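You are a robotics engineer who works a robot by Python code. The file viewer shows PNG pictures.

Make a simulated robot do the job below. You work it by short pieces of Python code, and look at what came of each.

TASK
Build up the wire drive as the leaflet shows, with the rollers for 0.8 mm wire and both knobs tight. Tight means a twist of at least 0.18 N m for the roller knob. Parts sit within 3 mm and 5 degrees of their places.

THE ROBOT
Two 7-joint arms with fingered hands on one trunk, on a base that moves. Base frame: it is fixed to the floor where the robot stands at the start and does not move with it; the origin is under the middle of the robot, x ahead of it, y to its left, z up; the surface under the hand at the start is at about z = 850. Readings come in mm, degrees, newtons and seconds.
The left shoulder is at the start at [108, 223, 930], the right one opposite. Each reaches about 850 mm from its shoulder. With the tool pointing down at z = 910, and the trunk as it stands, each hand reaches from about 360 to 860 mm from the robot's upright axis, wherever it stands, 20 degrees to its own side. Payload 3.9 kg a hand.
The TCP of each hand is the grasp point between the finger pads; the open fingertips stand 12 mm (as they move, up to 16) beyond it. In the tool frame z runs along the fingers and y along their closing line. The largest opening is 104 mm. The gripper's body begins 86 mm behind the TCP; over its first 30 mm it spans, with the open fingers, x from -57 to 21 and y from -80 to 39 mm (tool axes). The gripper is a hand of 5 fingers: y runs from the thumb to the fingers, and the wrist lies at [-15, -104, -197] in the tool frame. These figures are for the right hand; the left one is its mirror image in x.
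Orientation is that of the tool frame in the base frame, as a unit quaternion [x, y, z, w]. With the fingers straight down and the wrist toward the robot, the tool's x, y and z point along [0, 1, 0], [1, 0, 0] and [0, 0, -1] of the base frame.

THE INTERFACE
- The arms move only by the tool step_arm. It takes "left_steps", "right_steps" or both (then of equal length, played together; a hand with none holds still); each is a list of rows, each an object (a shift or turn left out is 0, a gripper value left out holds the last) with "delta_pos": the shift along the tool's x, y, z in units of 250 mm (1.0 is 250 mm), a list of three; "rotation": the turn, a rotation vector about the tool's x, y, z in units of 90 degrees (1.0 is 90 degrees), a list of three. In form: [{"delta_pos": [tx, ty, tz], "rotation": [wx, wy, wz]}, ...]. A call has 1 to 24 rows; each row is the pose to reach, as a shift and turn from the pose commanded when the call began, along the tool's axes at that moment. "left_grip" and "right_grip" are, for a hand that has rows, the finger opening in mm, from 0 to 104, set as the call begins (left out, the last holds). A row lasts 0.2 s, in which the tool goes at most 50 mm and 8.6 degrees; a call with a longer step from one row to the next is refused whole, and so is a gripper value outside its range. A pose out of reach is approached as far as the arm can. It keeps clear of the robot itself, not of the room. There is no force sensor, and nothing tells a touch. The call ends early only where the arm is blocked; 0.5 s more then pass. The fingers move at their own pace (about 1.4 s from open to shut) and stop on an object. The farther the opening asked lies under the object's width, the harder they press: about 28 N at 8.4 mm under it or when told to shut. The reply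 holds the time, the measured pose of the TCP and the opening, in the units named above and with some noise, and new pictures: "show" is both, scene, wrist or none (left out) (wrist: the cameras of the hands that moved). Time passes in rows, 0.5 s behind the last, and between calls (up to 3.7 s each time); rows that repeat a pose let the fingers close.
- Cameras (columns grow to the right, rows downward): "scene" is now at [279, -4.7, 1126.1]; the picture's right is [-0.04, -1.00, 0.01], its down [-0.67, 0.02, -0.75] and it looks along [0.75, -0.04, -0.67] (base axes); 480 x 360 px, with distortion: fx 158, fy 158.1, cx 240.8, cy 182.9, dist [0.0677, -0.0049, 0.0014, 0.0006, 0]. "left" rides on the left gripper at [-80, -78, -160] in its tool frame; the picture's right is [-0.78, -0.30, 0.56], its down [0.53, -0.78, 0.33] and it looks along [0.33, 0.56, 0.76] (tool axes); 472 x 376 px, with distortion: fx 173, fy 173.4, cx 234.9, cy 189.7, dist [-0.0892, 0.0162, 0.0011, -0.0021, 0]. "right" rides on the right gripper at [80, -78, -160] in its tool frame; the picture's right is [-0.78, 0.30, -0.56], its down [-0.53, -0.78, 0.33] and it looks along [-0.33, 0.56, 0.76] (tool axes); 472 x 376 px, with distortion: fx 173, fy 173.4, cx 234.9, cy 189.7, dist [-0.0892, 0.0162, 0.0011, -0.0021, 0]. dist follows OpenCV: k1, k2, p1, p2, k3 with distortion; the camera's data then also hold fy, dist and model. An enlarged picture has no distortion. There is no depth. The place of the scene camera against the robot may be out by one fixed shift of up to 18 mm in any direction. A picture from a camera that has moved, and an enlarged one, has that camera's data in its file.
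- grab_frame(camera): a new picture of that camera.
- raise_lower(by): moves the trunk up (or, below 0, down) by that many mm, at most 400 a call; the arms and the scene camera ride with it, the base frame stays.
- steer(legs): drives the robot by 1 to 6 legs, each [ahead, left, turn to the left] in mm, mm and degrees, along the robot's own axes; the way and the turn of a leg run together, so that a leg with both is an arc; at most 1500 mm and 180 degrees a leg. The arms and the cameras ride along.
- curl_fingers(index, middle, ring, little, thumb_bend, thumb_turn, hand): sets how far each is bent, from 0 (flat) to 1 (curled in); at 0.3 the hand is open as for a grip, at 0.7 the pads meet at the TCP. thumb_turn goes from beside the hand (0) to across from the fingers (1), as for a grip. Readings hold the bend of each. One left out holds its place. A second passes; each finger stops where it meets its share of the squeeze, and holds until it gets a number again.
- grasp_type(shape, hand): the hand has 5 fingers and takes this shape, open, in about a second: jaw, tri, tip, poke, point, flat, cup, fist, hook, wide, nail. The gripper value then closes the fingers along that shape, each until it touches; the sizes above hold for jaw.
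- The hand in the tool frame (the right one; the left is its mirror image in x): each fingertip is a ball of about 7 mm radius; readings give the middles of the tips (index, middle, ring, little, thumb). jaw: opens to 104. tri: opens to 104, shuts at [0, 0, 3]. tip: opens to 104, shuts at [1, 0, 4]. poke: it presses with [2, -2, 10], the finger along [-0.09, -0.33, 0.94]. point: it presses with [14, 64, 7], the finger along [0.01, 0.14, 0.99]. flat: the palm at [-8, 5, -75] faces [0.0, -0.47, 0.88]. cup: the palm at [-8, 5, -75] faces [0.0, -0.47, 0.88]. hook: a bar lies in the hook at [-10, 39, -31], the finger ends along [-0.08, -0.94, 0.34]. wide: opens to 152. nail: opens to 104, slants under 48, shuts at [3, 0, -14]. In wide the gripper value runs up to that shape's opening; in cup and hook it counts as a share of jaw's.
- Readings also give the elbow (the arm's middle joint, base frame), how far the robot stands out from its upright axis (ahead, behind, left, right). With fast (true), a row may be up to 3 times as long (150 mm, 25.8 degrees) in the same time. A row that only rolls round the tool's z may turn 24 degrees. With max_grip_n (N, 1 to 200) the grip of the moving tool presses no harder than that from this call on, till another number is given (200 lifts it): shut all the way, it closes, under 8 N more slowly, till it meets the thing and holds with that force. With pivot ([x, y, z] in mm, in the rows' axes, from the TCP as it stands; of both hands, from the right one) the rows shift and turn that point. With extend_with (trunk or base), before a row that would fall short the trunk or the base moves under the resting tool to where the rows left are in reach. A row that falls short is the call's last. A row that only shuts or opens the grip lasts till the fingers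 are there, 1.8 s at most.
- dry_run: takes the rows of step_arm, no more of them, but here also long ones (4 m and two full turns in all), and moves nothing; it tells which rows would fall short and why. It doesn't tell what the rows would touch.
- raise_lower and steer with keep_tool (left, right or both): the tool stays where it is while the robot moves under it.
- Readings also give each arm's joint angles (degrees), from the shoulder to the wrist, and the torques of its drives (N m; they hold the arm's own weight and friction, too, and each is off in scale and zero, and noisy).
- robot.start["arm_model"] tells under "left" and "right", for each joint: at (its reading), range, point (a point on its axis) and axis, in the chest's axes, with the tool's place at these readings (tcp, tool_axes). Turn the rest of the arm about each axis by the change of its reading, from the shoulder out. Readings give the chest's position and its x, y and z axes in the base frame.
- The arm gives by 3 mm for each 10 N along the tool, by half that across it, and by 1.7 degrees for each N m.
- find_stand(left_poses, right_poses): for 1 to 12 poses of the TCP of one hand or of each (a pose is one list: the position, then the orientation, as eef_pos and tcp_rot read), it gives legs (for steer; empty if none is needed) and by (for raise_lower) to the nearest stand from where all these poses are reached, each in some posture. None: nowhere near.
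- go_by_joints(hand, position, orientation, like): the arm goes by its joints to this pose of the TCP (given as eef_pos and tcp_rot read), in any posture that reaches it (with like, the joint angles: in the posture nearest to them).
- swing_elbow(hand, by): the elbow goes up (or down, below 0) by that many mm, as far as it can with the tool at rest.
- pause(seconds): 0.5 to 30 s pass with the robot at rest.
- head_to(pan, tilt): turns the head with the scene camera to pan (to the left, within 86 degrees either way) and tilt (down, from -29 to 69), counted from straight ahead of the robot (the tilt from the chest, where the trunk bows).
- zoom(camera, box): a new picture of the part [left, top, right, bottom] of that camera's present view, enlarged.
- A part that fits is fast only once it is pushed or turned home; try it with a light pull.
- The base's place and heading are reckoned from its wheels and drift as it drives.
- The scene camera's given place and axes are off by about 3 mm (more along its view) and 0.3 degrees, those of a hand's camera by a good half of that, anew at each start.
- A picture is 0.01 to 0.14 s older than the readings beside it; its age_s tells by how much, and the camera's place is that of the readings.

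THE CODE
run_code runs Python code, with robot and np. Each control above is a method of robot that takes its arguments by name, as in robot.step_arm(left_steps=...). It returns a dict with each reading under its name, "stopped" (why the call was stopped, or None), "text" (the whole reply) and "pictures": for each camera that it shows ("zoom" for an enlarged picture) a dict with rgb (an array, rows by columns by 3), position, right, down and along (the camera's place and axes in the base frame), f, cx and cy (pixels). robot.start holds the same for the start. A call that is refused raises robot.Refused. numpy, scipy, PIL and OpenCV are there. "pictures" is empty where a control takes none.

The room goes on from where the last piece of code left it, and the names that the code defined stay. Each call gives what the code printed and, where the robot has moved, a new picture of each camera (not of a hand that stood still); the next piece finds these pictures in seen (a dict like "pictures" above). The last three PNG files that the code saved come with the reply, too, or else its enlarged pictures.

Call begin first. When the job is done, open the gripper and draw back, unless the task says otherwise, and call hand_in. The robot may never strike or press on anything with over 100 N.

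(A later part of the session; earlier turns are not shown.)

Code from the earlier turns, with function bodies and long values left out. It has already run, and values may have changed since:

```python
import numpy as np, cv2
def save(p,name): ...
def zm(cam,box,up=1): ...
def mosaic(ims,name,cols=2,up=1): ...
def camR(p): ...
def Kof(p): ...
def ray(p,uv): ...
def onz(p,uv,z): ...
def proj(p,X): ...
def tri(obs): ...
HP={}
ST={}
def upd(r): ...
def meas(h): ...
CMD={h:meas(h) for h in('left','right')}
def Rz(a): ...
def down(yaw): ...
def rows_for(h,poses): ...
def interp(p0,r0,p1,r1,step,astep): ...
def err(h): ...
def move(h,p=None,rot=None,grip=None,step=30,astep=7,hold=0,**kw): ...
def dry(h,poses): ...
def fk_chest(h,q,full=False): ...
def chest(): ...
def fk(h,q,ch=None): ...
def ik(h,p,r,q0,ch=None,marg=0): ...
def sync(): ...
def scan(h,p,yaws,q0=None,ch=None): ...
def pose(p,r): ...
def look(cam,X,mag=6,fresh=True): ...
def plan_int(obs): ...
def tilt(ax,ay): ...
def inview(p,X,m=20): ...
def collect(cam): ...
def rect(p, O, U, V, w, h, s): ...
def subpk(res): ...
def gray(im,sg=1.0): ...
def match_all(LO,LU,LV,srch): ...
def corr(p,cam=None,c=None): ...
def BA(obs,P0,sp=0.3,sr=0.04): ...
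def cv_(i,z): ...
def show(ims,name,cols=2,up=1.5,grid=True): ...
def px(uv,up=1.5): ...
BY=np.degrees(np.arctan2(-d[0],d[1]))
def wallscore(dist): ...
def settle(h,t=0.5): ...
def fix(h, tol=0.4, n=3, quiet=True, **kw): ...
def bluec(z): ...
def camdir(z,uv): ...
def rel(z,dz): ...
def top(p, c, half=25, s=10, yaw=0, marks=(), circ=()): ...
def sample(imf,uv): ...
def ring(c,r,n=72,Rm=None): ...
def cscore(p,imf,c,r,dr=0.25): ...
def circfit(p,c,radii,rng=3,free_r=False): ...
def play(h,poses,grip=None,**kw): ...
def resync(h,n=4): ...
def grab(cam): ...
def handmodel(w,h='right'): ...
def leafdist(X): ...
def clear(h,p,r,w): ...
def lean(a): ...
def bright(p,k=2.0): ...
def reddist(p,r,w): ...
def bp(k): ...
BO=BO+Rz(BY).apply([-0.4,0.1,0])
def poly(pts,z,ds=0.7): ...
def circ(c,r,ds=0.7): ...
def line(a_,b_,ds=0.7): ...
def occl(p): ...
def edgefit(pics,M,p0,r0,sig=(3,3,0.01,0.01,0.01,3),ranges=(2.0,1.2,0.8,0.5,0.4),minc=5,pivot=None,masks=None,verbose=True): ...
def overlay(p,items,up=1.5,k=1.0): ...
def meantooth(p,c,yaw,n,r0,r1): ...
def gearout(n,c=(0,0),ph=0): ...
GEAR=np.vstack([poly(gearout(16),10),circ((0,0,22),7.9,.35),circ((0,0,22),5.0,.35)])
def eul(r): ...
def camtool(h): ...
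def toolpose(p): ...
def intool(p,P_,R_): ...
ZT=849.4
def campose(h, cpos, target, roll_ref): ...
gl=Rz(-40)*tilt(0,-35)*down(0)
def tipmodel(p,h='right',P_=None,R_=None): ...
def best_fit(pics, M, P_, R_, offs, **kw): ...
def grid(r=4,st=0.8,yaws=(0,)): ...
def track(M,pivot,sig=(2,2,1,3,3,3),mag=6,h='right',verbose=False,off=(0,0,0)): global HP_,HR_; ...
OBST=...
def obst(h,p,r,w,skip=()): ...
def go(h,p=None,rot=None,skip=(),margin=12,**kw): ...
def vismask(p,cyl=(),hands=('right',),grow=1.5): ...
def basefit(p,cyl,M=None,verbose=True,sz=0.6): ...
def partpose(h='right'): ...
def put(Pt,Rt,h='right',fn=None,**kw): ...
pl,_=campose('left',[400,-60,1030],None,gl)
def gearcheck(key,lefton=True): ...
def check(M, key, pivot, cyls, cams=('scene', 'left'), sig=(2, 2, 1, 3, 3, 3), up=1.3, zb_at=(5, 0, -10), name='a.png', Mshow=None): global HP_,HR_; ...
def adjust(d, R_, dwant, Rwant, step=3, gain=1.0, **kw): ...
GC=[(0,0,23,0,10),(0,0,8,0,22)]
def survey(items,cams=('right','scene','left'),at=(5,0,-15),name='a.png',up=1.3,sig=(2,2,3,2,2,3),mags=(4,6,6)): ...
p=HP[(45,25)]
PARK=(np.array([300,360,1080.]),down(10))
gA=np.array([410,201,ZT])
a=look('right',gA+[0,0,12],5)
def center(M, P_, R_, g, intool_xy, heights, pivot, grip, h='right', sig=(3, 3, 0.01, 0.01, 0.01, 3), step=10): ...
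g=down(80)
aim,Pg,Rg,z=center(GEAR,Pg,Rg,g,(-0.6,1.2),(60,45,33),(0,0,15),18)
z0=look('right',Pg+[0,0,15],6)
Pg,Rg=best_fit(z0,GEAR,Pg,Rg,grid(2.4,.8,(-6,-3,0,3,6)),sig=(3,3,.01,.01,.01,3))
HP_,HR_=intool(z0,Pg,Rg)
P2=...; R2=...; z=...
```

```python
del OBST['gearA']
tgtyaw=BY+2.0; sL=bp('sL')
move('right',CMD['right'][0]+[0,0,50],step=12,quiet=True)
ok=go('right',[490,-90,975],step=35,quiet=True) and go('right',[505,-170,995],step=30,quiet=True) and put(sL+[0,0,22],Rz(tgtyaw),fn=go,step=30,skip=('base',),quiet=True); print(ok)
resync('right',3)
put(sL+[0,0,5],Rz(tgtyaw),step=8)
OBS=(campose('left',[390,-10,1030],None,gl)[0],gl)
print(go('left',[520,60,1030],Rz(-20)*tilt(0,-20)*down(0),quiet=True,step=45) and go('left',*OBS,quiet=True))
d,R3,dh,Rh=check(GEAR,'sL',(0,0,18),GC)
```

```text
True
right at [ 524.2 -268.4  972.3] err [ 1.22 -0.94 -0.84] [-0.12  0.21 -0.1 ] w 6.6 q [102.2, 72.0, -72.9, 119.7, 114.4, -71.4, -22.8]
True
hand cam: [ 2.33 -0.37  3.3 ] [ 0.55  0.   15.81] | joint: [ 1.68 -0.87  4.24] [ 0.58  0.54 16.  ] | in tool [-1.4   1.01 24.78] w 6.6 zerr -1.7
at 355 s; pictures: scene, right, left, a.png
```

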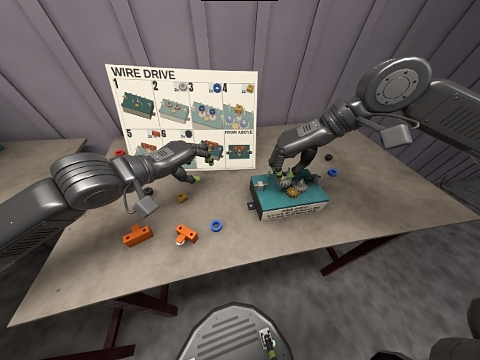

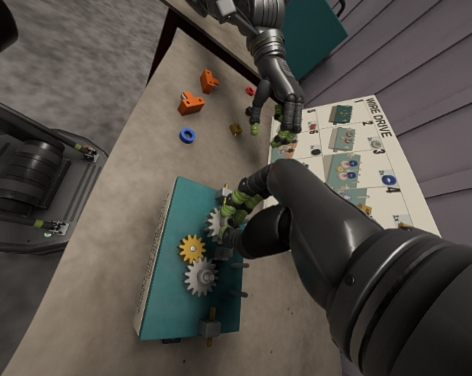

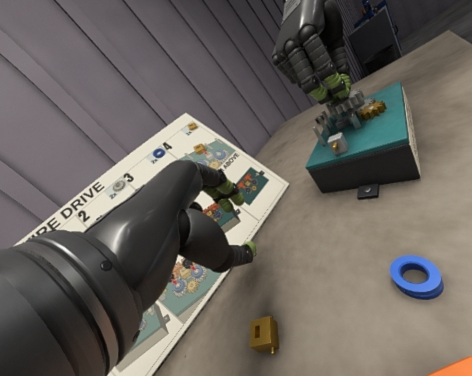

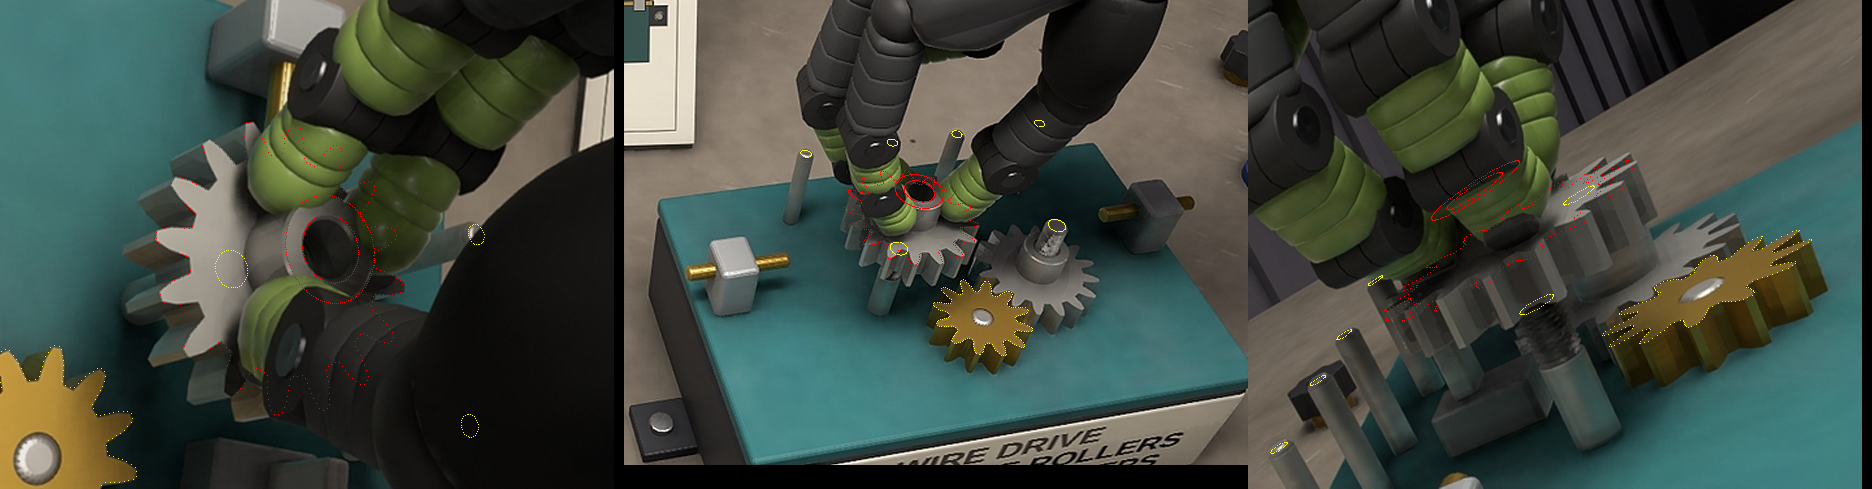

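```python
for i in range(4):
    adjust(d,Rh,[0,0,2],Rz(tgtyaw),gain=0.8); d,R3,dh,Rh=check(GEAR,'sL',(0,0,18),GC)
    if np.linalg.norm(d[:2])<0.8: break
if np.linalg.norm(d[:2])<0.8:
    for zt in(-4.5,-12,-20.5):
        adjust(d,Rh,[0,0,zt],Rz(tgtyaw),step=2.2,gain=0.4); d,R3,dh,Rh=check(GEAR,'sL',(0,0,18),GC)
        if d[2]>zt+2.2: print('held up'); break
```

```text
hand cam: [-0.75  1.01  2.71] [ 0.12  0.05 15.19] | joint: [-1.8   0.37  3.49] [ 0.09  1.89 15.5 ] | in tool [-1.36  1.04 24.74] w 6.6 zerr 0.1
hand cam: [ 1.2   0.91 -0.18] [ 0.23  0.14 15.26] | joint: [1.01 0.59 0.69] [ 0.37 -0.58 15.03] | in tool [-1.35  1.   24.71] w 6.6 zerr -0.6
hand cam: [0.22 0.48 3.07] [ 0.14 -0.32 15.14] | joint: [-0.67 -0.06  3.5 ] [-0.11  1.37 15.54] | in tool [-1.32  0.99 24.65] w 6.6 zerr 0.2
hand cam: [ 0.51  0.95 -5.65] [ 0.02 -0.57 15.14] | joint: [-0.39  0.37 -5.  ] [-0.18  0.93 15.55] | in tool [-1.45  1.07 24.83] w 6.6 zerr 0.2
hand cam: [  0.71   0.39 -12.52] [-0.49 -0.53 15.27] | joint: [ -0.06  -0.24 -11.38] [-0.69  0.09 15.43] | in tool [-1.46  1.07 24.82] w 6.6 zerr -0.9
hand cam: [  1.38   1.46 -22.88] [-0.17  0.13 15.18] | joint: [  1.24   1.24 -22.44] [-0.33 -0.03 15.06] | in tool [-1.42  1.11 24.84] w 6.7 zerr -0.5
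at 362 s; pictures: scene, right, a.png
```

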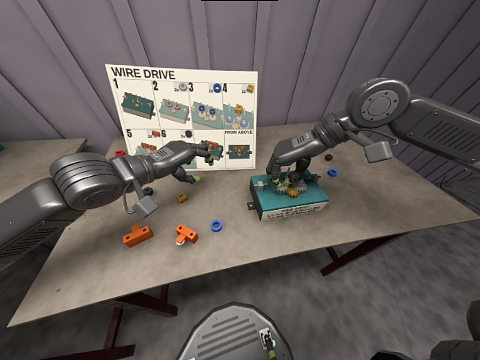

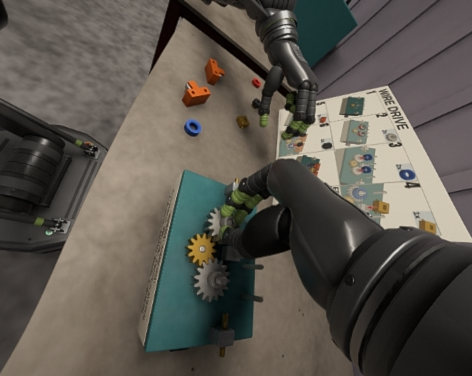

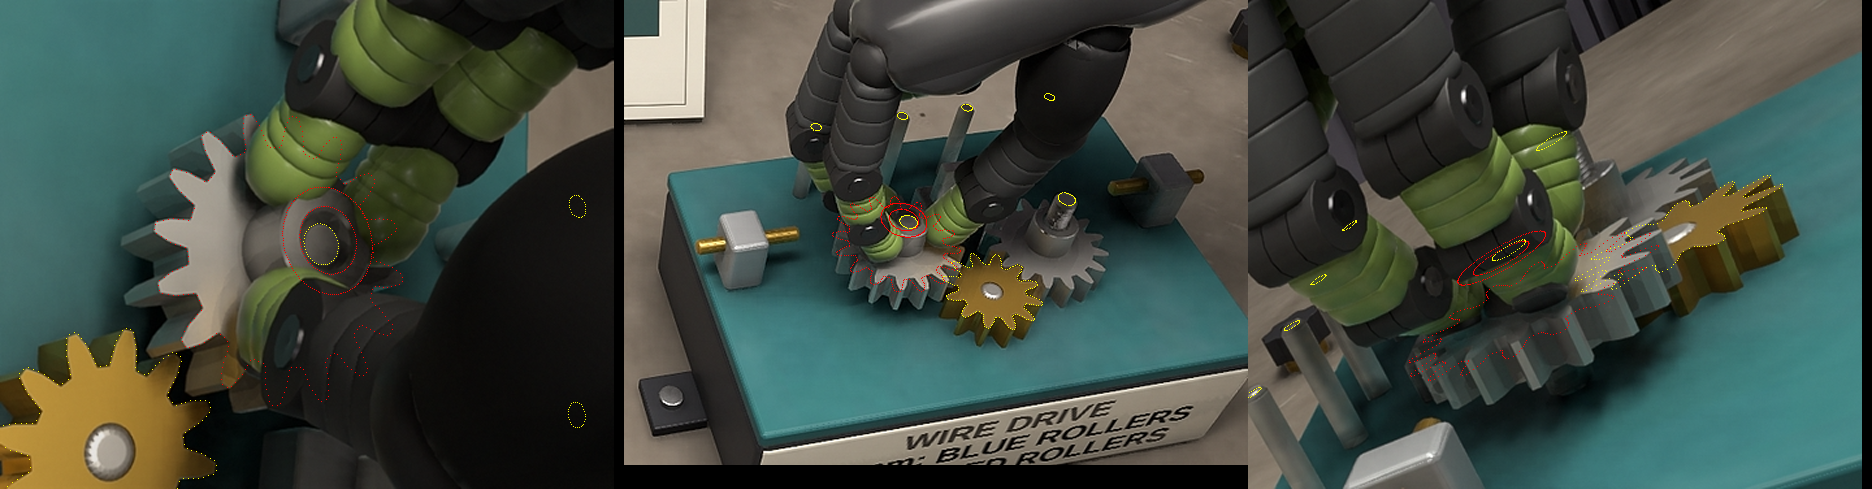

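```python
move('right',CMD['right'][0]+[-0.3,-0.3,-5],step=1.5,quiet=True); d,R3,dh,Rh=check(GEAR,'sL',(0,0,18),GC,cams=('scene',))
if d[2]<-24.5:
    move('right',CMD['right'][0]+[0,0,-5.5],step=2,quiet=True); d,R3,dh,Rh=check(GEAR,'sL',(0,0,18),GC,cams=('scene',))
    if d[2]<-30:
        move('right',grip=24,hold=2,quiet=True)
        move('right',CMD['right'][0]+[0,0,60],step=10,quiet=True)
        STATIC=[]
        o,pics=survey([(GEAR,bp((0,30,-32.6)),Rz(15.2)),(GEAR,bp((0,-30,-32.6)),Rz(10.7))])
```

```text
hand cam: [  1.09   0.58 -26.52] [-1.04 -0.08 17.47] | joint: [  0.07  -0.34 -24.67] [-1.25  0.31 17.44] | in tool [-1.68  1.52 24.56] w 6.7 zerr -0.3
hand cam: [  0.83   0.78 -32.07] [-1.08  0.6  17.47] | joint: [ -0.08   0.01 -30.61] [-1.38  1.3  17.54] | in tool [-1.46  1.38 24.57] w 6.8 zerr -0.9
  fit n 1488 of 1602 inl 971 med 0.13 dx [-0.19  0.44 -0.1   0.12  0.28  1.23]
in base frame [ -0.09  30.47 -32.7 ] [0.19 0.23 3.26]
  fit n 1476 of 1602 inl 940 med 0.13 dx [-0.53  0.14 -0.29  0.07  0.48 -0.05]
in base frame [ -0.49 -29.75 -32.89] [ 0.16  0.46 -2.52]
at 367 s; pictures: scene, right, a.png
```

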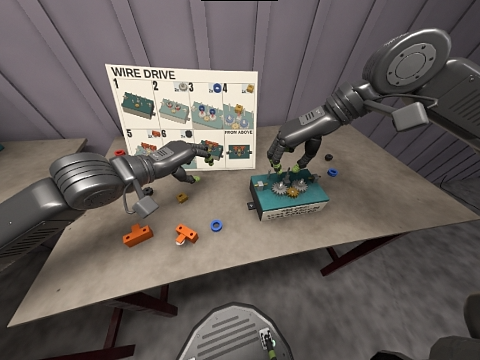

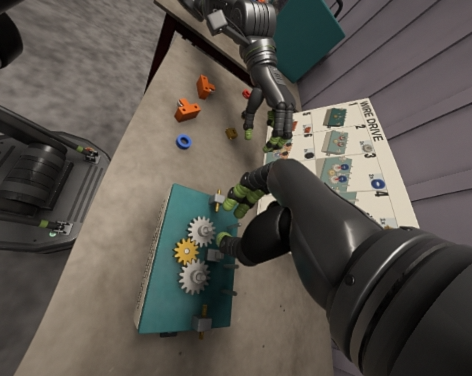

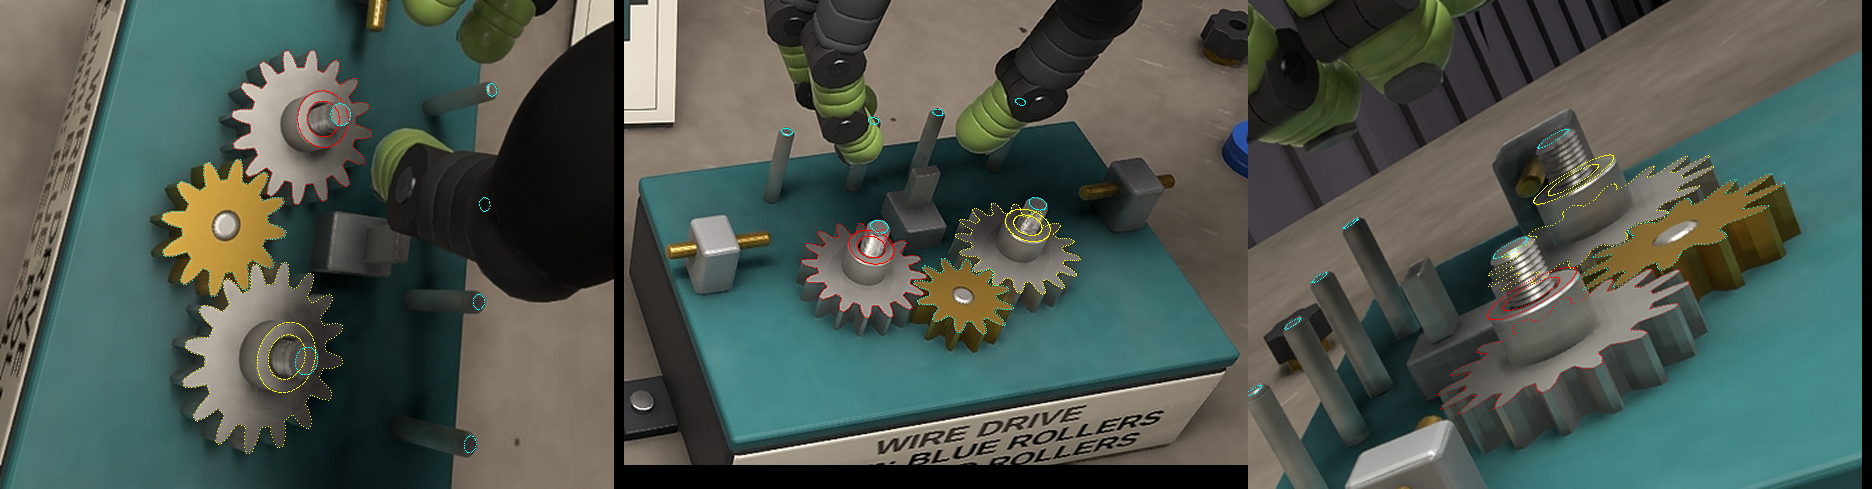

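```python
GL,GR=o[0],o[1]
HUB={'L':Rz(-BY).apply(GL[1]-BO)+[0,0,22],'R':Rz(-BY).apply(GR[1]-BO)+[0,0,22]}
STATIC=[(bp(k),23,BO[2]-33,BO[2]-22.7) for k in('sL','sR')][:0]+[(bp(k),8,BO[2]-23,BO[2]-10.7) for k in('sL','sR')]
SOLID={}
def selfvis(p,M,P_,R_):
    sol=SOLID.get(id(M))
    if sol is None: return np.ones(len(M),bool)
    o=R_.inv().apply(p['position']-P_);v=o-M[:,:3];v/=np.linalg.norm(v,axis=1)[:,None];ok=np.ones(len(M),bool)
    for t in np.arange(0.5,70,0.5): ok&=~sol(M[:,:3]+v*t)
    return ok
_edgefit=edgefit
def edgefit(pics,M,p0,r0,masks=None,**kw):
    pics=[pics] if isinstance(pics,dict) else pics;masks=masks or [None]*len(pics);mk=[]
    for p,m in zip(pics,masks):
        sv=selfvis(p,M,np.array(p0,float),r0);mk.append((lambda sv,m:(lambda X,uv: sv&(m(X,uv) if m else True)))(sv,m))
    return _edgefit(pics,M,p0,r0,masks=mk,**kw)
_overlay=overlay
def overlay(p,items,up=1.5,k=1.0): return _overlay(p,[(M[selfvis(p,M,P_,R_)],P_,R_) for M,P_,R_ in items],up,k)
ROLL=np.vstack([circ((0,0,12),15,.5),circ((0,0,11.1),8.4,.5),circ((0,0,0),15,.5),circ((0,0,0.9),8.4,.5)])
def _s(X):
    r=np.hypot(X[:,0],X[:,1]);z=X[:,2];return (z>0.05)&(z<11.95)&(r<14.95)&(r>8.45+np.maximum(0,np.abs(z-6)-5.1))
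SOLID[id(ROLL)]=_s
print(go('left',[470,170,1000],Rz(-30)*tilt(0,-25)*down(0),quiet=True))
b1=np.array([438,-94,ZT]);g=down(85)
print(go('right',[460,-130,990],g,quiet=True,grip=44) and go('right',[442,-96,925],g,quiet=True))
a=look('right',b1+[0,0,6],6)
Pg,Rg=best_fit(a,ROLL,b1,Rz(0),grid(6,1),sig=(3,3,.01,.01,.01,.01));print(Pg)
P2,R2=edgefit(a,ROLL,Pg,Rg,sig=(3,3,3,3,3,.01),pivot=(0,0,9));print(P2,eul(R2))
mosaic([overlay(a,[(ROLL,Pg,Rg)],1.8)],'a.png',1)
```

```text
True
True
  fit n 430 of 586 inl 421 med 0.03 dx [-0.15  0.42  0.    0.   -0.   -0.  ]
[438.85 -95.58 849.4 ]
  fit n 430 of 586 inl 422 med 0.03 dx [-0.01 -0.01  0.04  0.21 -0.11 -0.  ]
[438.85 -95.56 849.44] [ 0.21 -0.11 -0.  ]
at 373 s; pictures: scene, right, left, a.png
```

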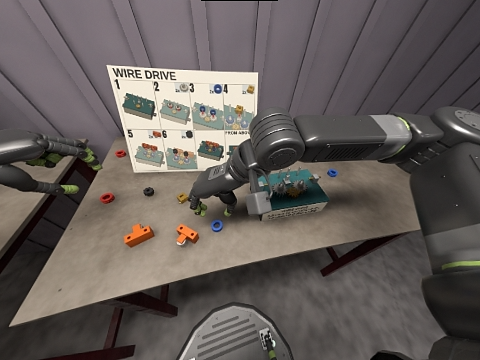

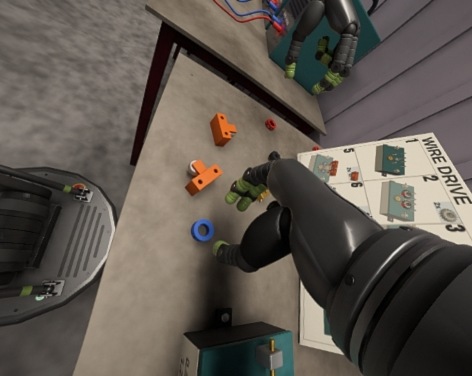

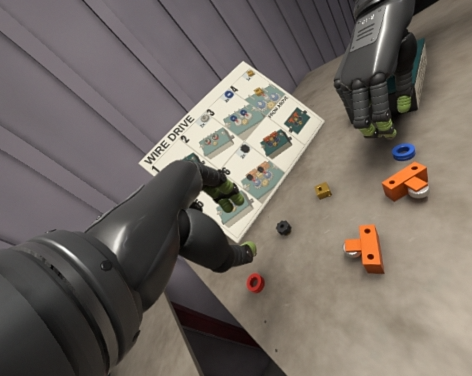

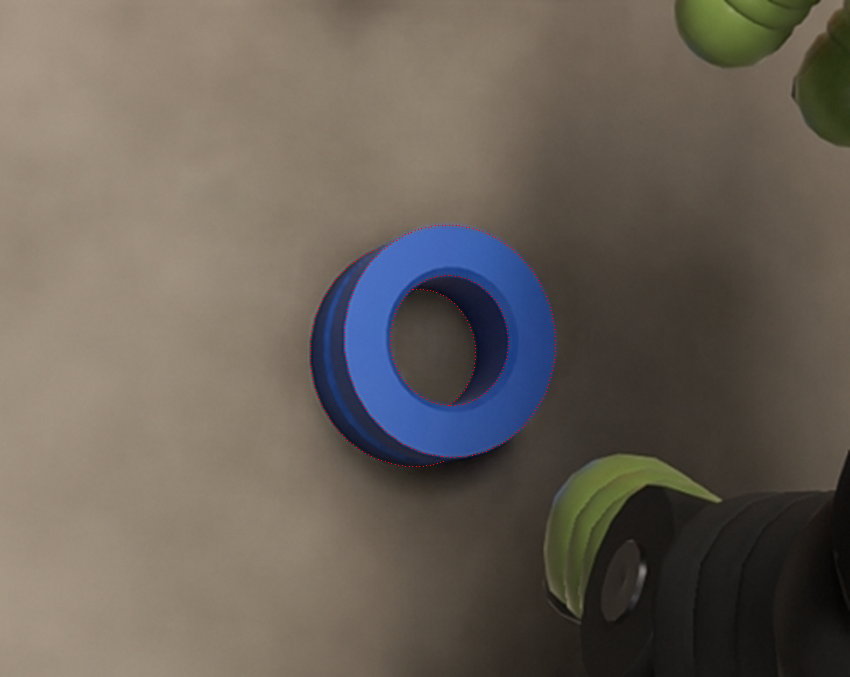

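```python
b1=Pg.copy()
AR={}
for k,X in dict(arm2=[415,-25,870],arm1=[415,100,870],guide=[527,21,860]).items():
    AR[k]=[look('right',X,6 if k!='arm2' else 5),look('left',X,6),look('scene',X,6)]
show(AR['arm2']+AR['arm1']+AR['guide'],'a.png',3,1.2)
```

```text
at 373 s; pictures: a.png
```

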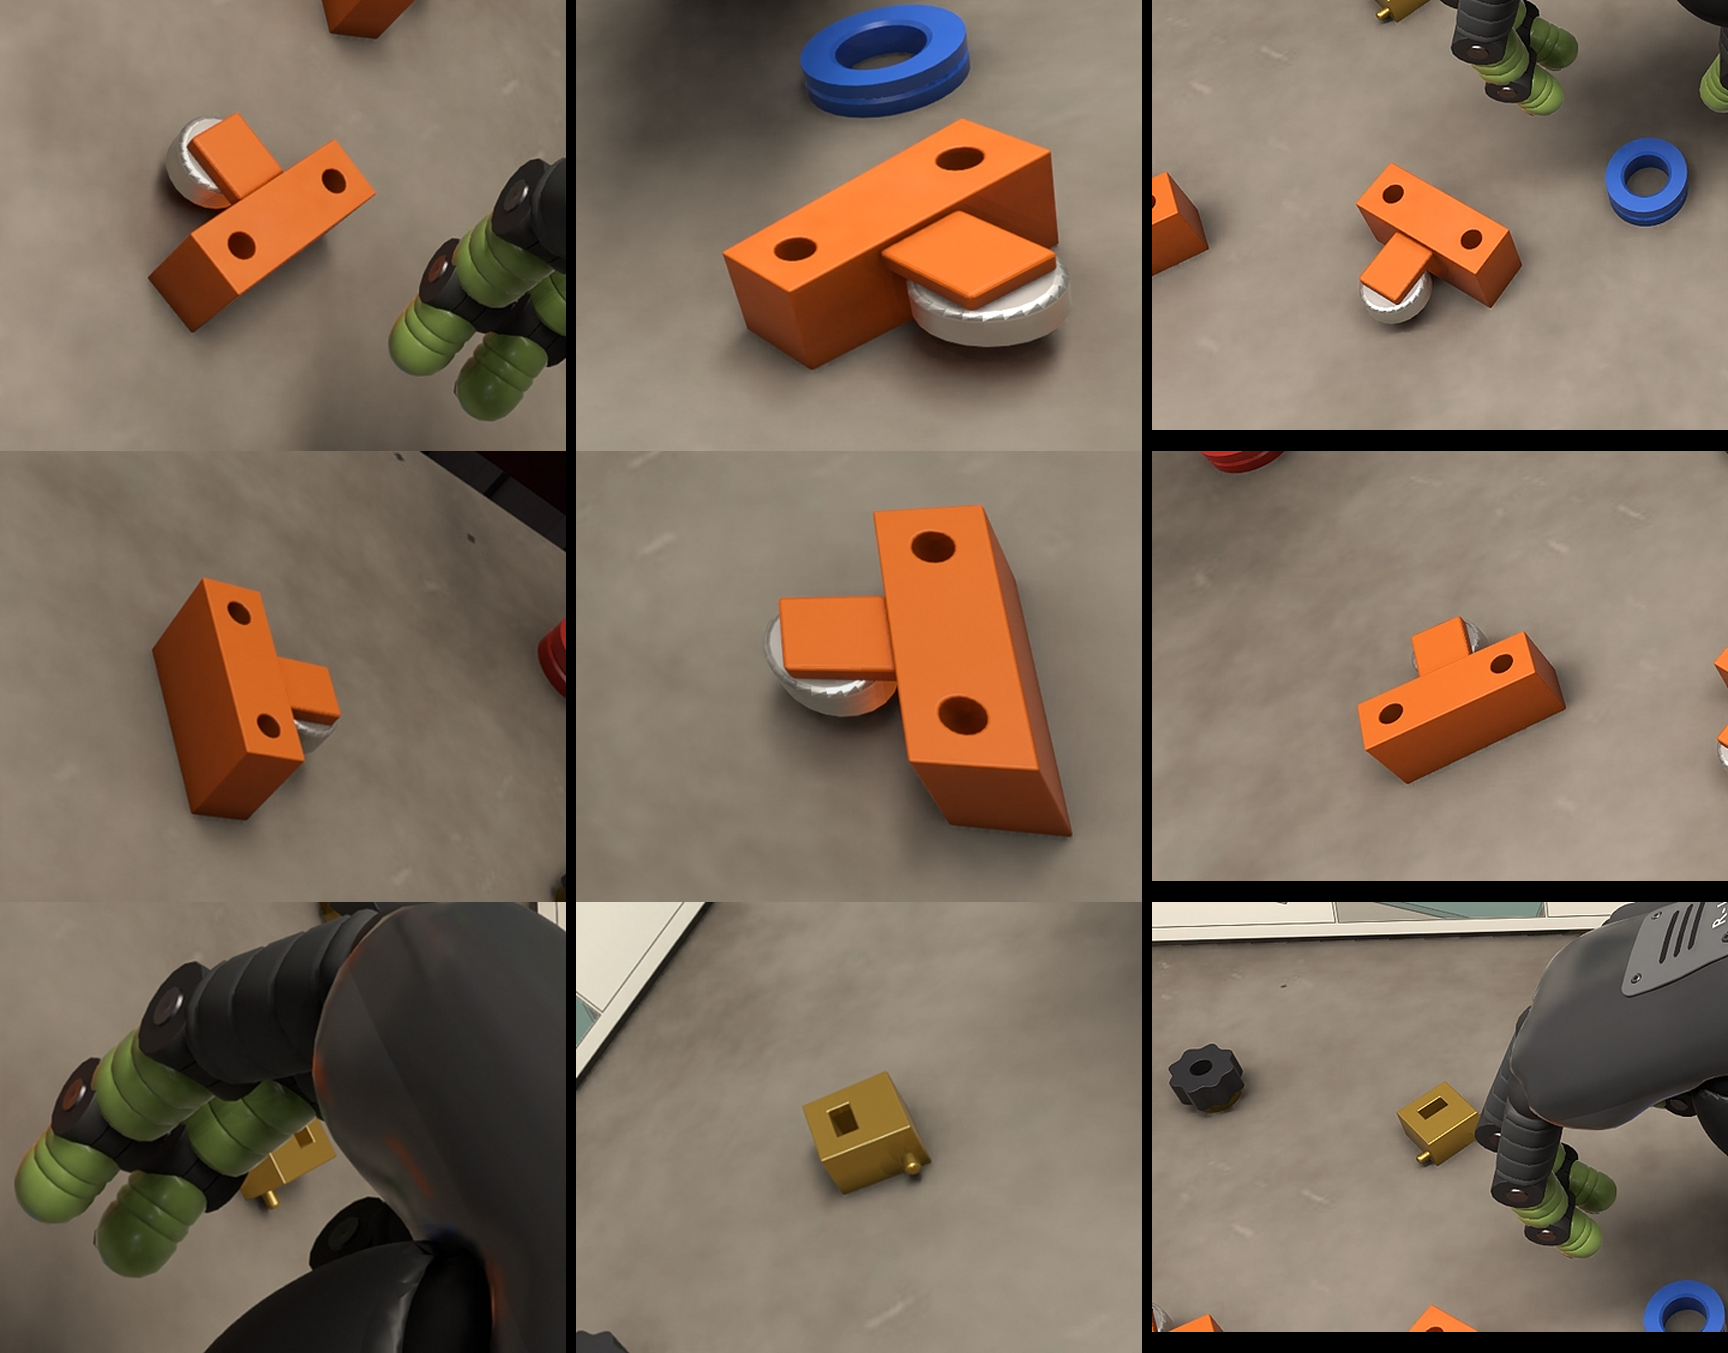

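```python
def T3(k,uvs): 
    X,res=tri([(p,px(uv,1.2)) for p,uv in zip(AR[k],uvs) if uv is not None]);return X,res
A2={n:T3('arm2',u) for n,u in dict(H1=[(241,245),(383,158),(319,238)],H2=[(334,181),(219,248),(241,193)],w1=[(192,235),(474,151),(322,274)],k1=[(237,293),(386,119),(356,229)],w2=[(335,139),(217,292),(205,202)],k2=[(376,192),(147,254),(239,163)],bw1=[(148,278),(482,243),(338,307)],t1=[(188,138),(479,257),(245,301)],t2=[(237,114),(395,300),(209,280)]).items()}
c=(A2['H1'][0]+A2['H2'][0])/2;d_=A2['H1'][0]-A2['H2'][0];ya2=np.degrees(np.arctan2(-d_[0],d_[1]))+180;print('arm2',c,ya2)
for n,(X,res) in A2.items(): print(n,Rz(-ya2).apply(X-c),res)
arm2=c.copy()
h1=T3('arm1',[(239,162),(387,264),(239,262)]);h2=T3('arm1',[(268,274),(357,96),(350,213)]);print(h1,h2)
arm1=(h1[0]+h2[0])/2;d_=h1[0]-h2[0];ya1=np.degrees(np.arctan2(-d_[0],d_[1]))+180;print('arm1',arm1,ya1)
Gd=[T3('guide',[None,a_,b_]) for a_,b_ in(((244,258),(245,215)),((333,225),(279,245)),((311,170),(327,210)),((227,203),(294,180)))];print(Gd)
```

```text
arm2 [410.92 -26.18 878.8 ] 332.8504410009999
H1 [  0.   -17.    -0.03] [0.66 1.11 0.56]
H2 [ 0.   17.    0.03] [0.87 1.18 0.43]
w1 [ -8.77 -25.68  -0.42] [1.15 1.2  0.48]
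k1 [  8.58 -25.75  -0.28] [0.57 1.07 0.59]
w2 [-8.86 25.63 -0.18] [1.08 1.71 0.63]
k2 [ 8.58 26.04 -0.5 ] [1.11 1.25 0.14]
bw1 [ -8.75 -25.7  -29.79] [0.9  1.26 0.55]
t1 [-28.02  -7.93  -3.53] [0.3  0.83 0.6 ]
t2 [-27.83   7.5   -3.46] [1.2  1.18 0.19]
(array([393.59, 100.44, 878.8 ]), array([0.92, 1.24, 0.34])) (array([411.96,  71.83, 878.66]), array([0.88, 1.08, 0.22]))
arm1 [402.78  86.14 878.73] 212.71625918552314
[(array([524.21,  35.4 , 863.77]), array([0.49, 0.49])), (array([509.51,  17.54, 862.8 ]), array([0.13, 0.13])), (array([526.93,   1.74, 863.36]), array([0.87, 0.87])), (array([542.28,  19.36, 864.06]), array([0.5, 0.5]))]
at 373 s; pictures: none, as the robot has not moved
```

```python
OBST['arm2']=(411,-26,30,880);OBST['arm1']=(403,86,34,880);OBST['guide']=(526,18,19,864)
def pick_round(M,P_,g,xy,zg,grip,force,pivot,heights=(45,28)):
    global HP_,HR_
    aim,Pg,Rg,z=center(M,P_,Rz(0),g,xy,heights,pivot,grip,sig=(3,3,.01,.01,.01,.01))
    move('right',aim+[0,0,zg],g,step=4,hold=1)
    move('right',grip=0,max_grip_n=force,hold=3); print(ST['right_fingertips'])
    z0=look('right',Pg+[0,0,8],6)
    Pg,Rg=best_fit(z0,M,Pg,Rg,grid(3.2,.8),sig=(3,3,.01,.01,.01,.01));HP_,HR_=intool(z0,Pg,Rg);print(Pg,HP_)
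    move('right',CMD['right'][0]+[0,0,8],g,step=3,hold=1)
    for i in range(2):
        z,P2,R2=track(M,pivot,sig=(2,2,2,4,4,.01),verbose=True); print(ST['right_width'],HP_,eul(R2),P2[2],ST['right_fingertips'][:2],ST['right_fingertips'][4]); upd(robot.pause(seconds=0.7))
    mosaic([overlay(z0,[(M,Pg,Rg)],1.1),overlay(z,[(M,P2,R2)],1.1)],'a.png',2)
pick_round(ROLL,b1,down(78),(-0.3,-0.8),13.0,42,10,(0,0,9))
```

```text
hz 45 in tool [-0.05 -2.46 45.75] yaw 0.0 cmd-frame [438.25 -97.15 848.65]
  hz 28 in tool [ 0.24 -0.42 26.86] yaw 0.0 cmd-frame [437.81 -96.67 849.79]
right at [440.4 -94.  862.5] err [2.63 1.92 0.28] [ 0.23 -0.02 -0.06] w 43.1 q [95.8, 42.5, -89.0, 132.2, 68.9, -58.2, 33.1]
right at [440.5 -94.4 862.7] err [2.73 1.52 0.48] [ 0.23 -0.02 -0.06] w 21.0 q [95.8, 42.6, -89.0, 132.3, 69.0, -58.2, 33.1]
[[9.0, 18.4, 4.1], [-8.8, 16.1, 3.5], [-24.4, -7.0, -61.6], [-35.6, -7.9, -67.1], [0.1, -20.6, 2.9]]
  fit n 298 of 586 inl 287 med 0.05 dx [-0.11 -0.04  0.   -0.   -0.   -0.  ]
[437.12 -95.74 849.4 ] [ 0.87 -1.22 12.27]
right at [438.2 -94.3 869.4] err [ 0.43  1.62 -0.82] [ 0.23 -0.02 -0.06] w 21.6 q [96.6, 42.5, -88.2, 132.5, 70.3, -58.8, 33.1]
  fit n 309 of 586 inl 304 med 0.03 dx [ 0.01 -0.03 -0.09 -0.92 -1.48  0.  ]
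21.6 [ 0.6  -1.34 12.36] [-0.95 -1.47  0.06] 856.6621699604126 [[9.0, 18.4, 4.1], [-8.8, 16.1, 3.5]] [0.1, -20.6, 2.9]
  fit n 307 of 586 inl 300 med 0.03 dx [ 0.09 -0.11 -0.14 -0.69 -1.19  0.  ]
20.6 [ 0.28 -1.5  12.49] [-1.64 -2.65  0.09] 856.5125599723088 [[9.0, 18.4, 4.1], [-8.8, 16.1, 3.5]] [0.1, -20.6, 2.9]
at 381 s; pictures: scene, right, a.png
```

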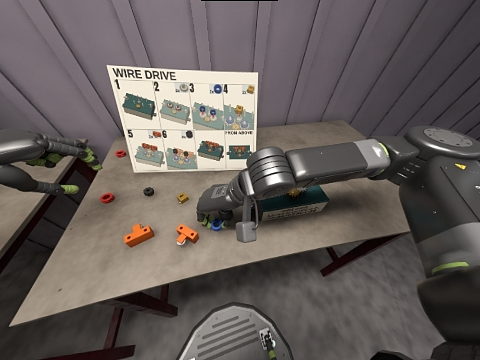

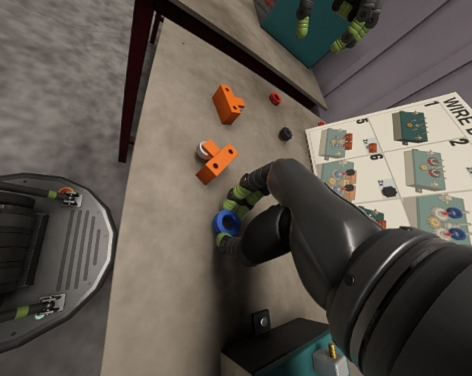

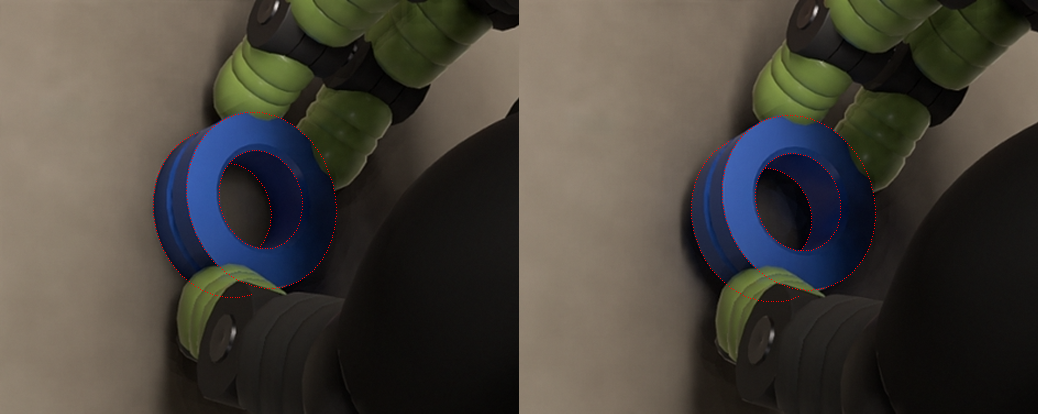

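```python
del OBST['blue1']
RC=[(0,0,15,0,12)]
Rt=Rz(10)
move('right',CMD['right'][0]+[0,0,40],step=12,quiet=True)
hub=bp(HUB['L'])
ok=go('right',[450,-130,985],step=25,quiet=True) and put(hub+[0,0,35],Rt,fn=go,step=30,skip=('base',),quiet=True); print(ok)
resync('right',3);track(ROLL,(0,0,9),sig=(2,2,2,4,4,.01))
put(hub+[0,0,14],Rt,step=8)
print(go('left',*OBS,quiet=True))
RS=(2,2,1,3,3,.01)
d,R3,dh,Rh=check(ROLL,HUB['L'],(0,0,9),RC,sig=RS)
```

```text
True
right at [ 524.9 -264.8  958.9] err [-0.53 -0.67 -0.64] [0.07 0.19 0.21] w 19.7 q [101.5, 70.4, -74.9, 118.1, 115.0, -71.8, -23.0]
True
hand cam: [-0.46 -1.55 13.11] [ 0.24  0.77 10.17] | joint: [-0.67 -1.65 13.33] [ 0.25  0.97 10.17] | in tool [ 0.46 -1.38 12.87] w 19.8 zerr -0.2
at 389 s; pictures: scene, right, left, a.png
```

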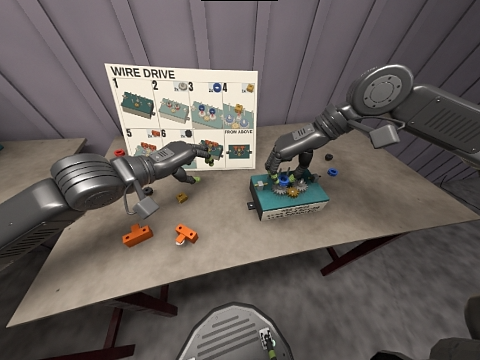

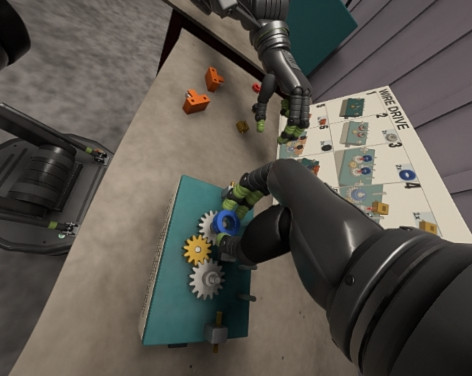

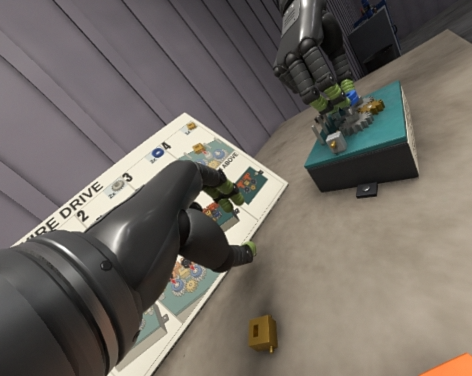

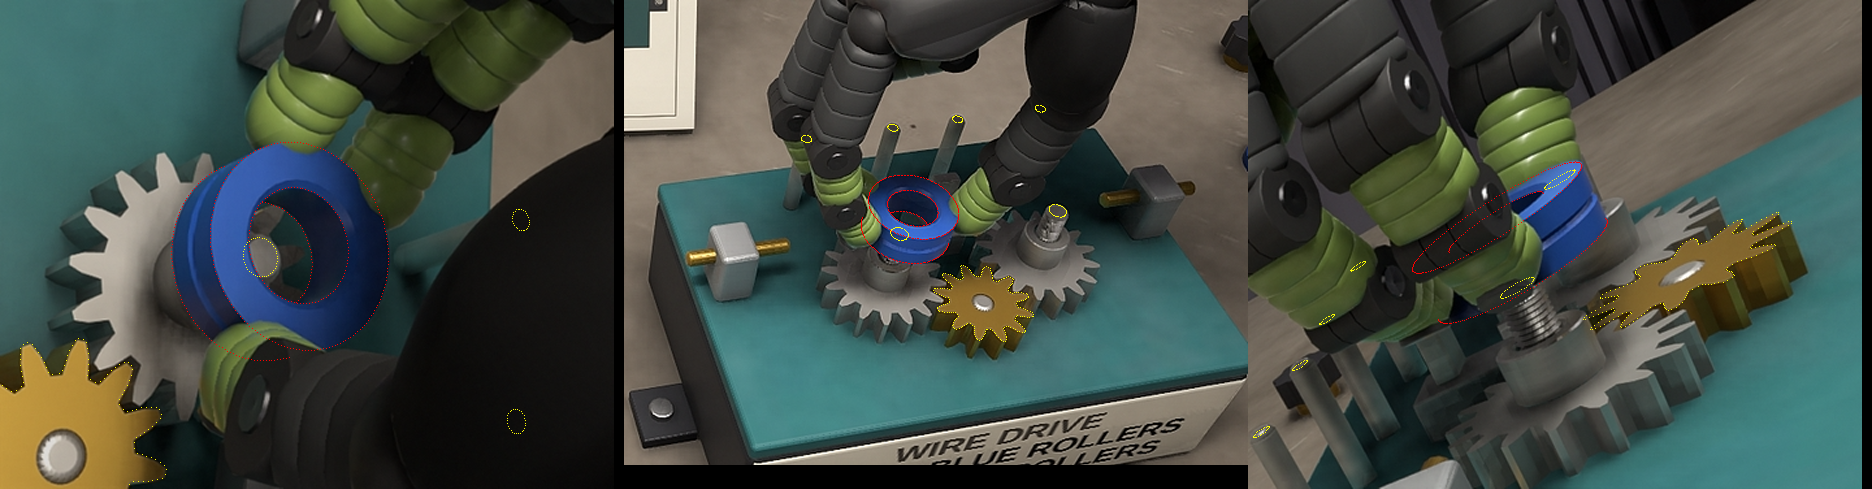

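```python
def insert(M,key,pivot,cyls,Rt,sig,hover,depths,tol=0.6,tries=5,slack=2.2,**kw):
    global d,R3,dh,Rh
    for i in range(tries):
        adjust(d,Rh,[0,0,hover],Rt,gain=0.8); d,R3,dh,Rh=check(M,key,pivot,cyls,sig=sig,**kw)
        if np.linalg.norm(d[:2])<tol: break
    else: print('not centred'); return False
    for zt in depths:
        adjust(d,Rh,[0,0,zt],Rt,step=2.0,gain=0.4); d,R3,dh,Rh=check(M,key,pivot,cyls,sig=sig,**kw)
        if d[2]>zt+slack: print('held up'); return False
    return True
print(insert(ROLL,HUB['L'],(0,0,9),RC,Rt,RS,2.5,(-3.5,-10.5)))
```

```text
hand cam: [0.25 1.66 3.54] [-0.4  -0.1  10.04] | joint: [0.2  1.71 3.42] [-0.29  0.03 10.04] | in tool [ 0.52 -1.33 12.88] w 19.8 zerr 0.2
hand cam: [-0.27  1.77  2.55] [ 0.2  -0.13 10.14] | joint: [-0.66  1.51  3.18] [ 0.28  0.28 10.14] | in tool [ 0.48 -1.3  12.92] w 19.8 zerr -0.4
hand cam: [ 0.51 -0.04  1.4 ] [ 0.08 -0.1   9.98] | joint: [-0.02 -0.41  2.32] [0.15 0.33 9.98] | in tool [ 0.51 -1.34 12.89] w 19.8 zerr 0.8
hand cam: [ 0.59 -0.56 -5.28] [-0.1  -0.01 10.05] | joint: [ 0.09 -0.84 -4.38] [ 0.2   0.38 10.05] | in tool [ 0.49 -1.33 12.9 ] w 19.8 zerr -0.6
hand cam: [ 0.63 -0.41 -9.34] [-0.11  0.2  10.07] | joint: [ 0.76 -0.16 -9.87] [ 0.16  0.35 10.07] | in tool [ 0.61 -1.45 12.73] w 20.4 zerr 0.5
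True
at 394 s; pictures: scene, right, a.png
```

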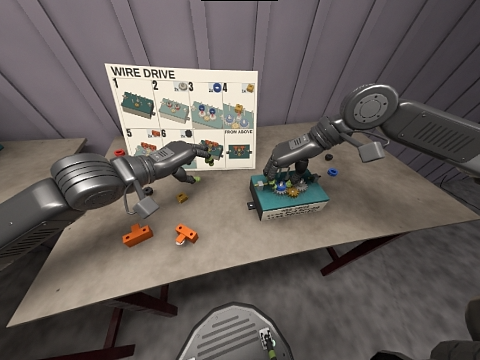

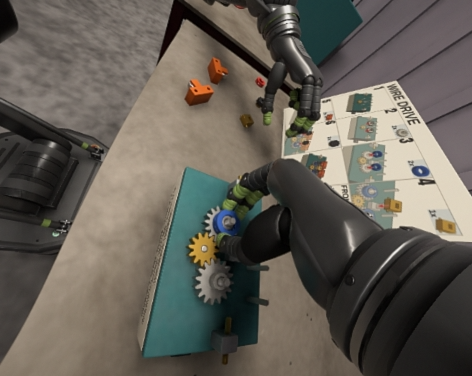

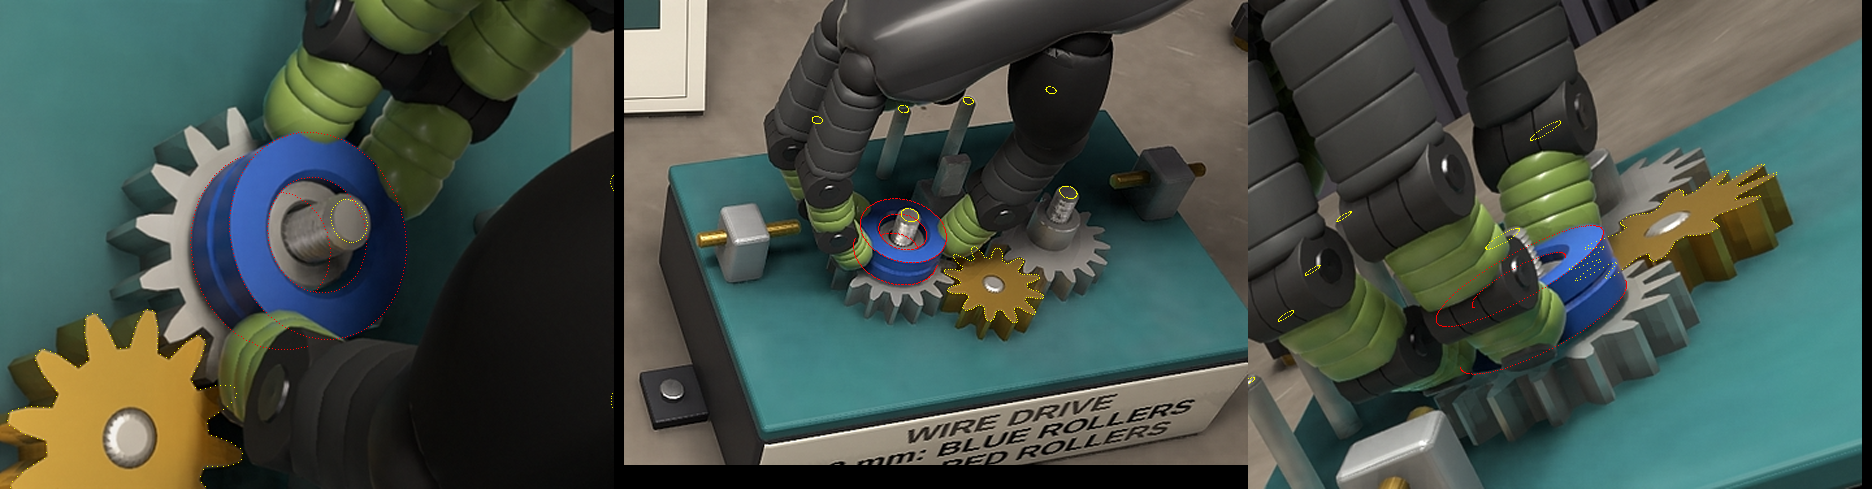

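```python
move('right',CMD['right'][0]+[0,0,-0.7],quiet=True)
move('right',grip=34,hold=2,quiet=True)
move('right',CMD['right'][0]+[0,0,60],step=8,quiet=True)
o,pics=survey([(ROLL,bp(HUB['L']-[0,0,12]),Rz(0)),(GEAR,bp((0,-30,-32.6)),Rz(10.7))],sig=(2,2,3,2,2,.5))
```

```text
fit n 1176 of 1758 inl 947 med 0.08 dx [-0.03 -0.55  0.05  0.37  0.01  0.  ]
in base frame [ -0.24  29.93 -22.65] [  0.37   0.01 -13.17]
  fit n 1462 of 1602 inl 979 med 0.11 dx [-0.49  0.12 -0.4   0.03  0.57 -0.01]
in base frame [ -0.45 -29.77 -33.  ] [ 0.14  0.55 -2.48]
at 399 s; pictures: scene, right, a.png
```

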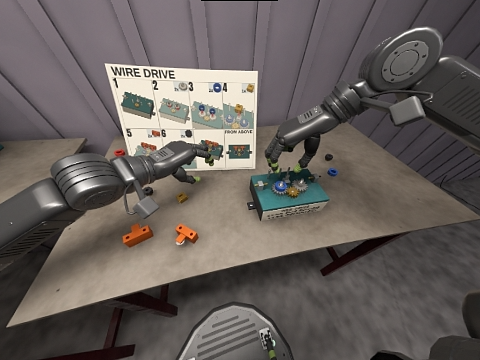

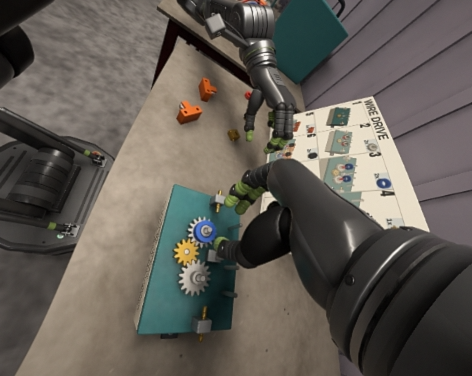

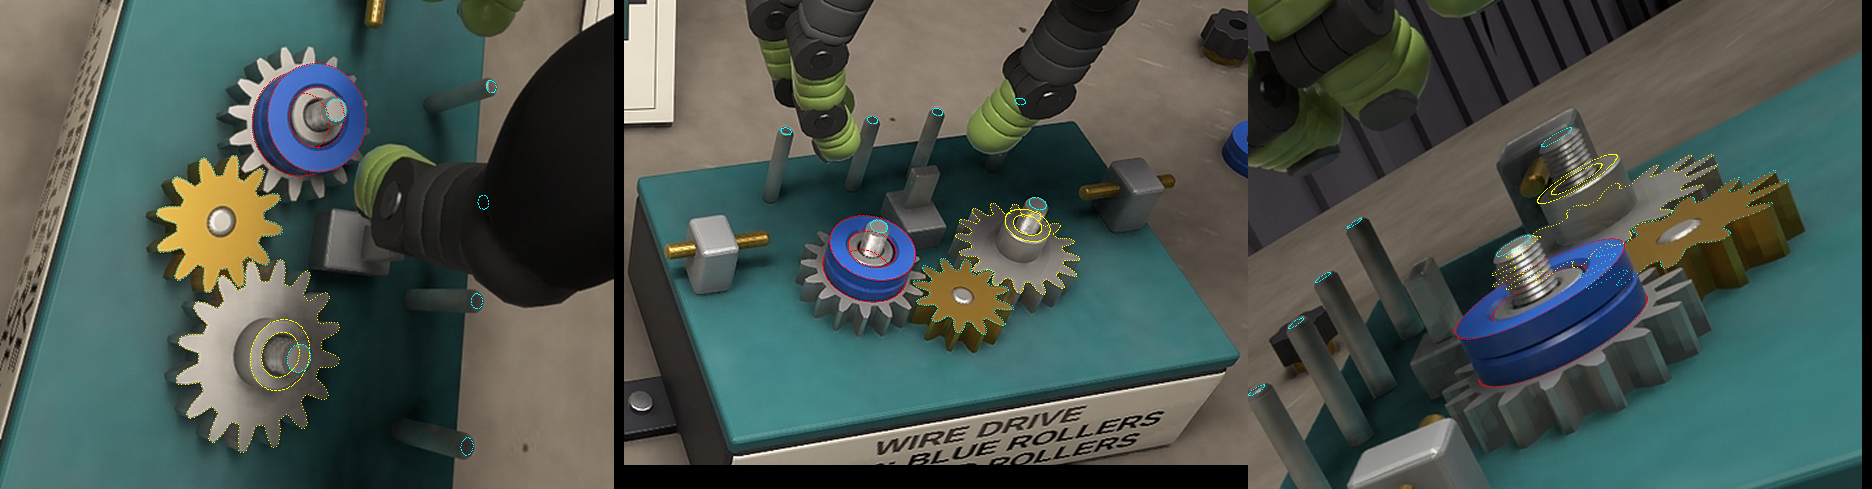

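```python
STATIC=[(bp('sL'),15,BO[2]-23,BO[2]-10.7),(bp('sR'),8,BO[2]-23,BO[2]-10.7)]
b2=np.array([663,-490,ZT]);g=down(70)
print(go('right',[620,-450,1000],g,quiet=True,grip=42) and go('right',[663,-490,925],g,quiet=True))
a=look('right',b2+[0,0,6],6)
Pg,Rg=best_fit(a,ROLL,b2,Rz(0),grid(6,1),sig=(3,3,.01,.01,.01,.01));print(Pg)
pick_round(ROLL,Pg,g,(-0.3,-0.8),13.0,42,10,(0,0,9))
```

```text
True
  fit n 430 of 586 inl 424 med 0.03 dx [-0.18 -0.46  0.    0.   -0.   -0.  ]
[ 663.82 -490.46  849.4 ]
  hz 45 in tool [-1.57 -0.82 45.9 ] yaw -0.0 cmd-frame [ 665.01 -490.91  848.5 ]
  hz 28 in tool [ 0.21 -1.81 27.43] yaw -0.0 cmd-frame [ 664.19 -491.68  849.07]
right at [ 663.7 -489.7  861.8] err [-0.65  0.97  0.02] [-0.11  0.02  0.19] w 38.8 q [82.6, 81.2, -72.9, 82.2, 118.3, -70.2, -58.9]
right at [ 663.7 -489.8  861.5] err [-0.65  0.87 -0.28] [-0.11  0.02  0.19] w 24.2 q [82.5, 81.2, -72.9, 82.2, 118.3, -70.2, -58.9]
[[8.6, 20.7, 4.2], [-7.9, 17.9, 3.6], [-24.5, -7.2, -58.7], [-35.9, -7.9, -63.6], [0.5, -17.5, 2.8]]
  fit n 318 of 586 inl 289 med 0.08 dx [ 0.24  0.1  -0.   -0.    0.   -0.  ]
[ 662.45 -489.29  849.4 ] [ 0.81  0.74 11.71]
right at [ 664.8 -490.4  872.2] err [0.45 0.27 2.42] [-0.02 -0.11  0.19] w 22.7 q [83.2, 81.2, -72.3, 82.3, 118.0, -71.2, -58.2]
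  fit n 320 of 586 inl 312 med 0.04 dx [ 0.43 -0.02 -0.67 -1.45 -0.27 -0.  ]
22.7 [ 0.29  0.67 12.38] [-1.52 -0.34  0.08] 856.9269970164052 [[8.6, 20.7, 4.2], [-8.5, 17.9, 4.0]] [0.5, -17.5, 2.8]
  fit n 317 of 586 inl 313 med 0.03 dx [-0.01 -0.05  0.06 -0.04 -0.04  0.  ]
22.7 [ 0.27  0.61 12.31] [-1.56 -0.34  0.09] 856.8639339515489 [[8.6, 20.7, 4.2], [-8.5, 17.9, 4.0]] [0.5, -17.5, 2.8]
at 409 s; pictures: scene, right, a.png
```

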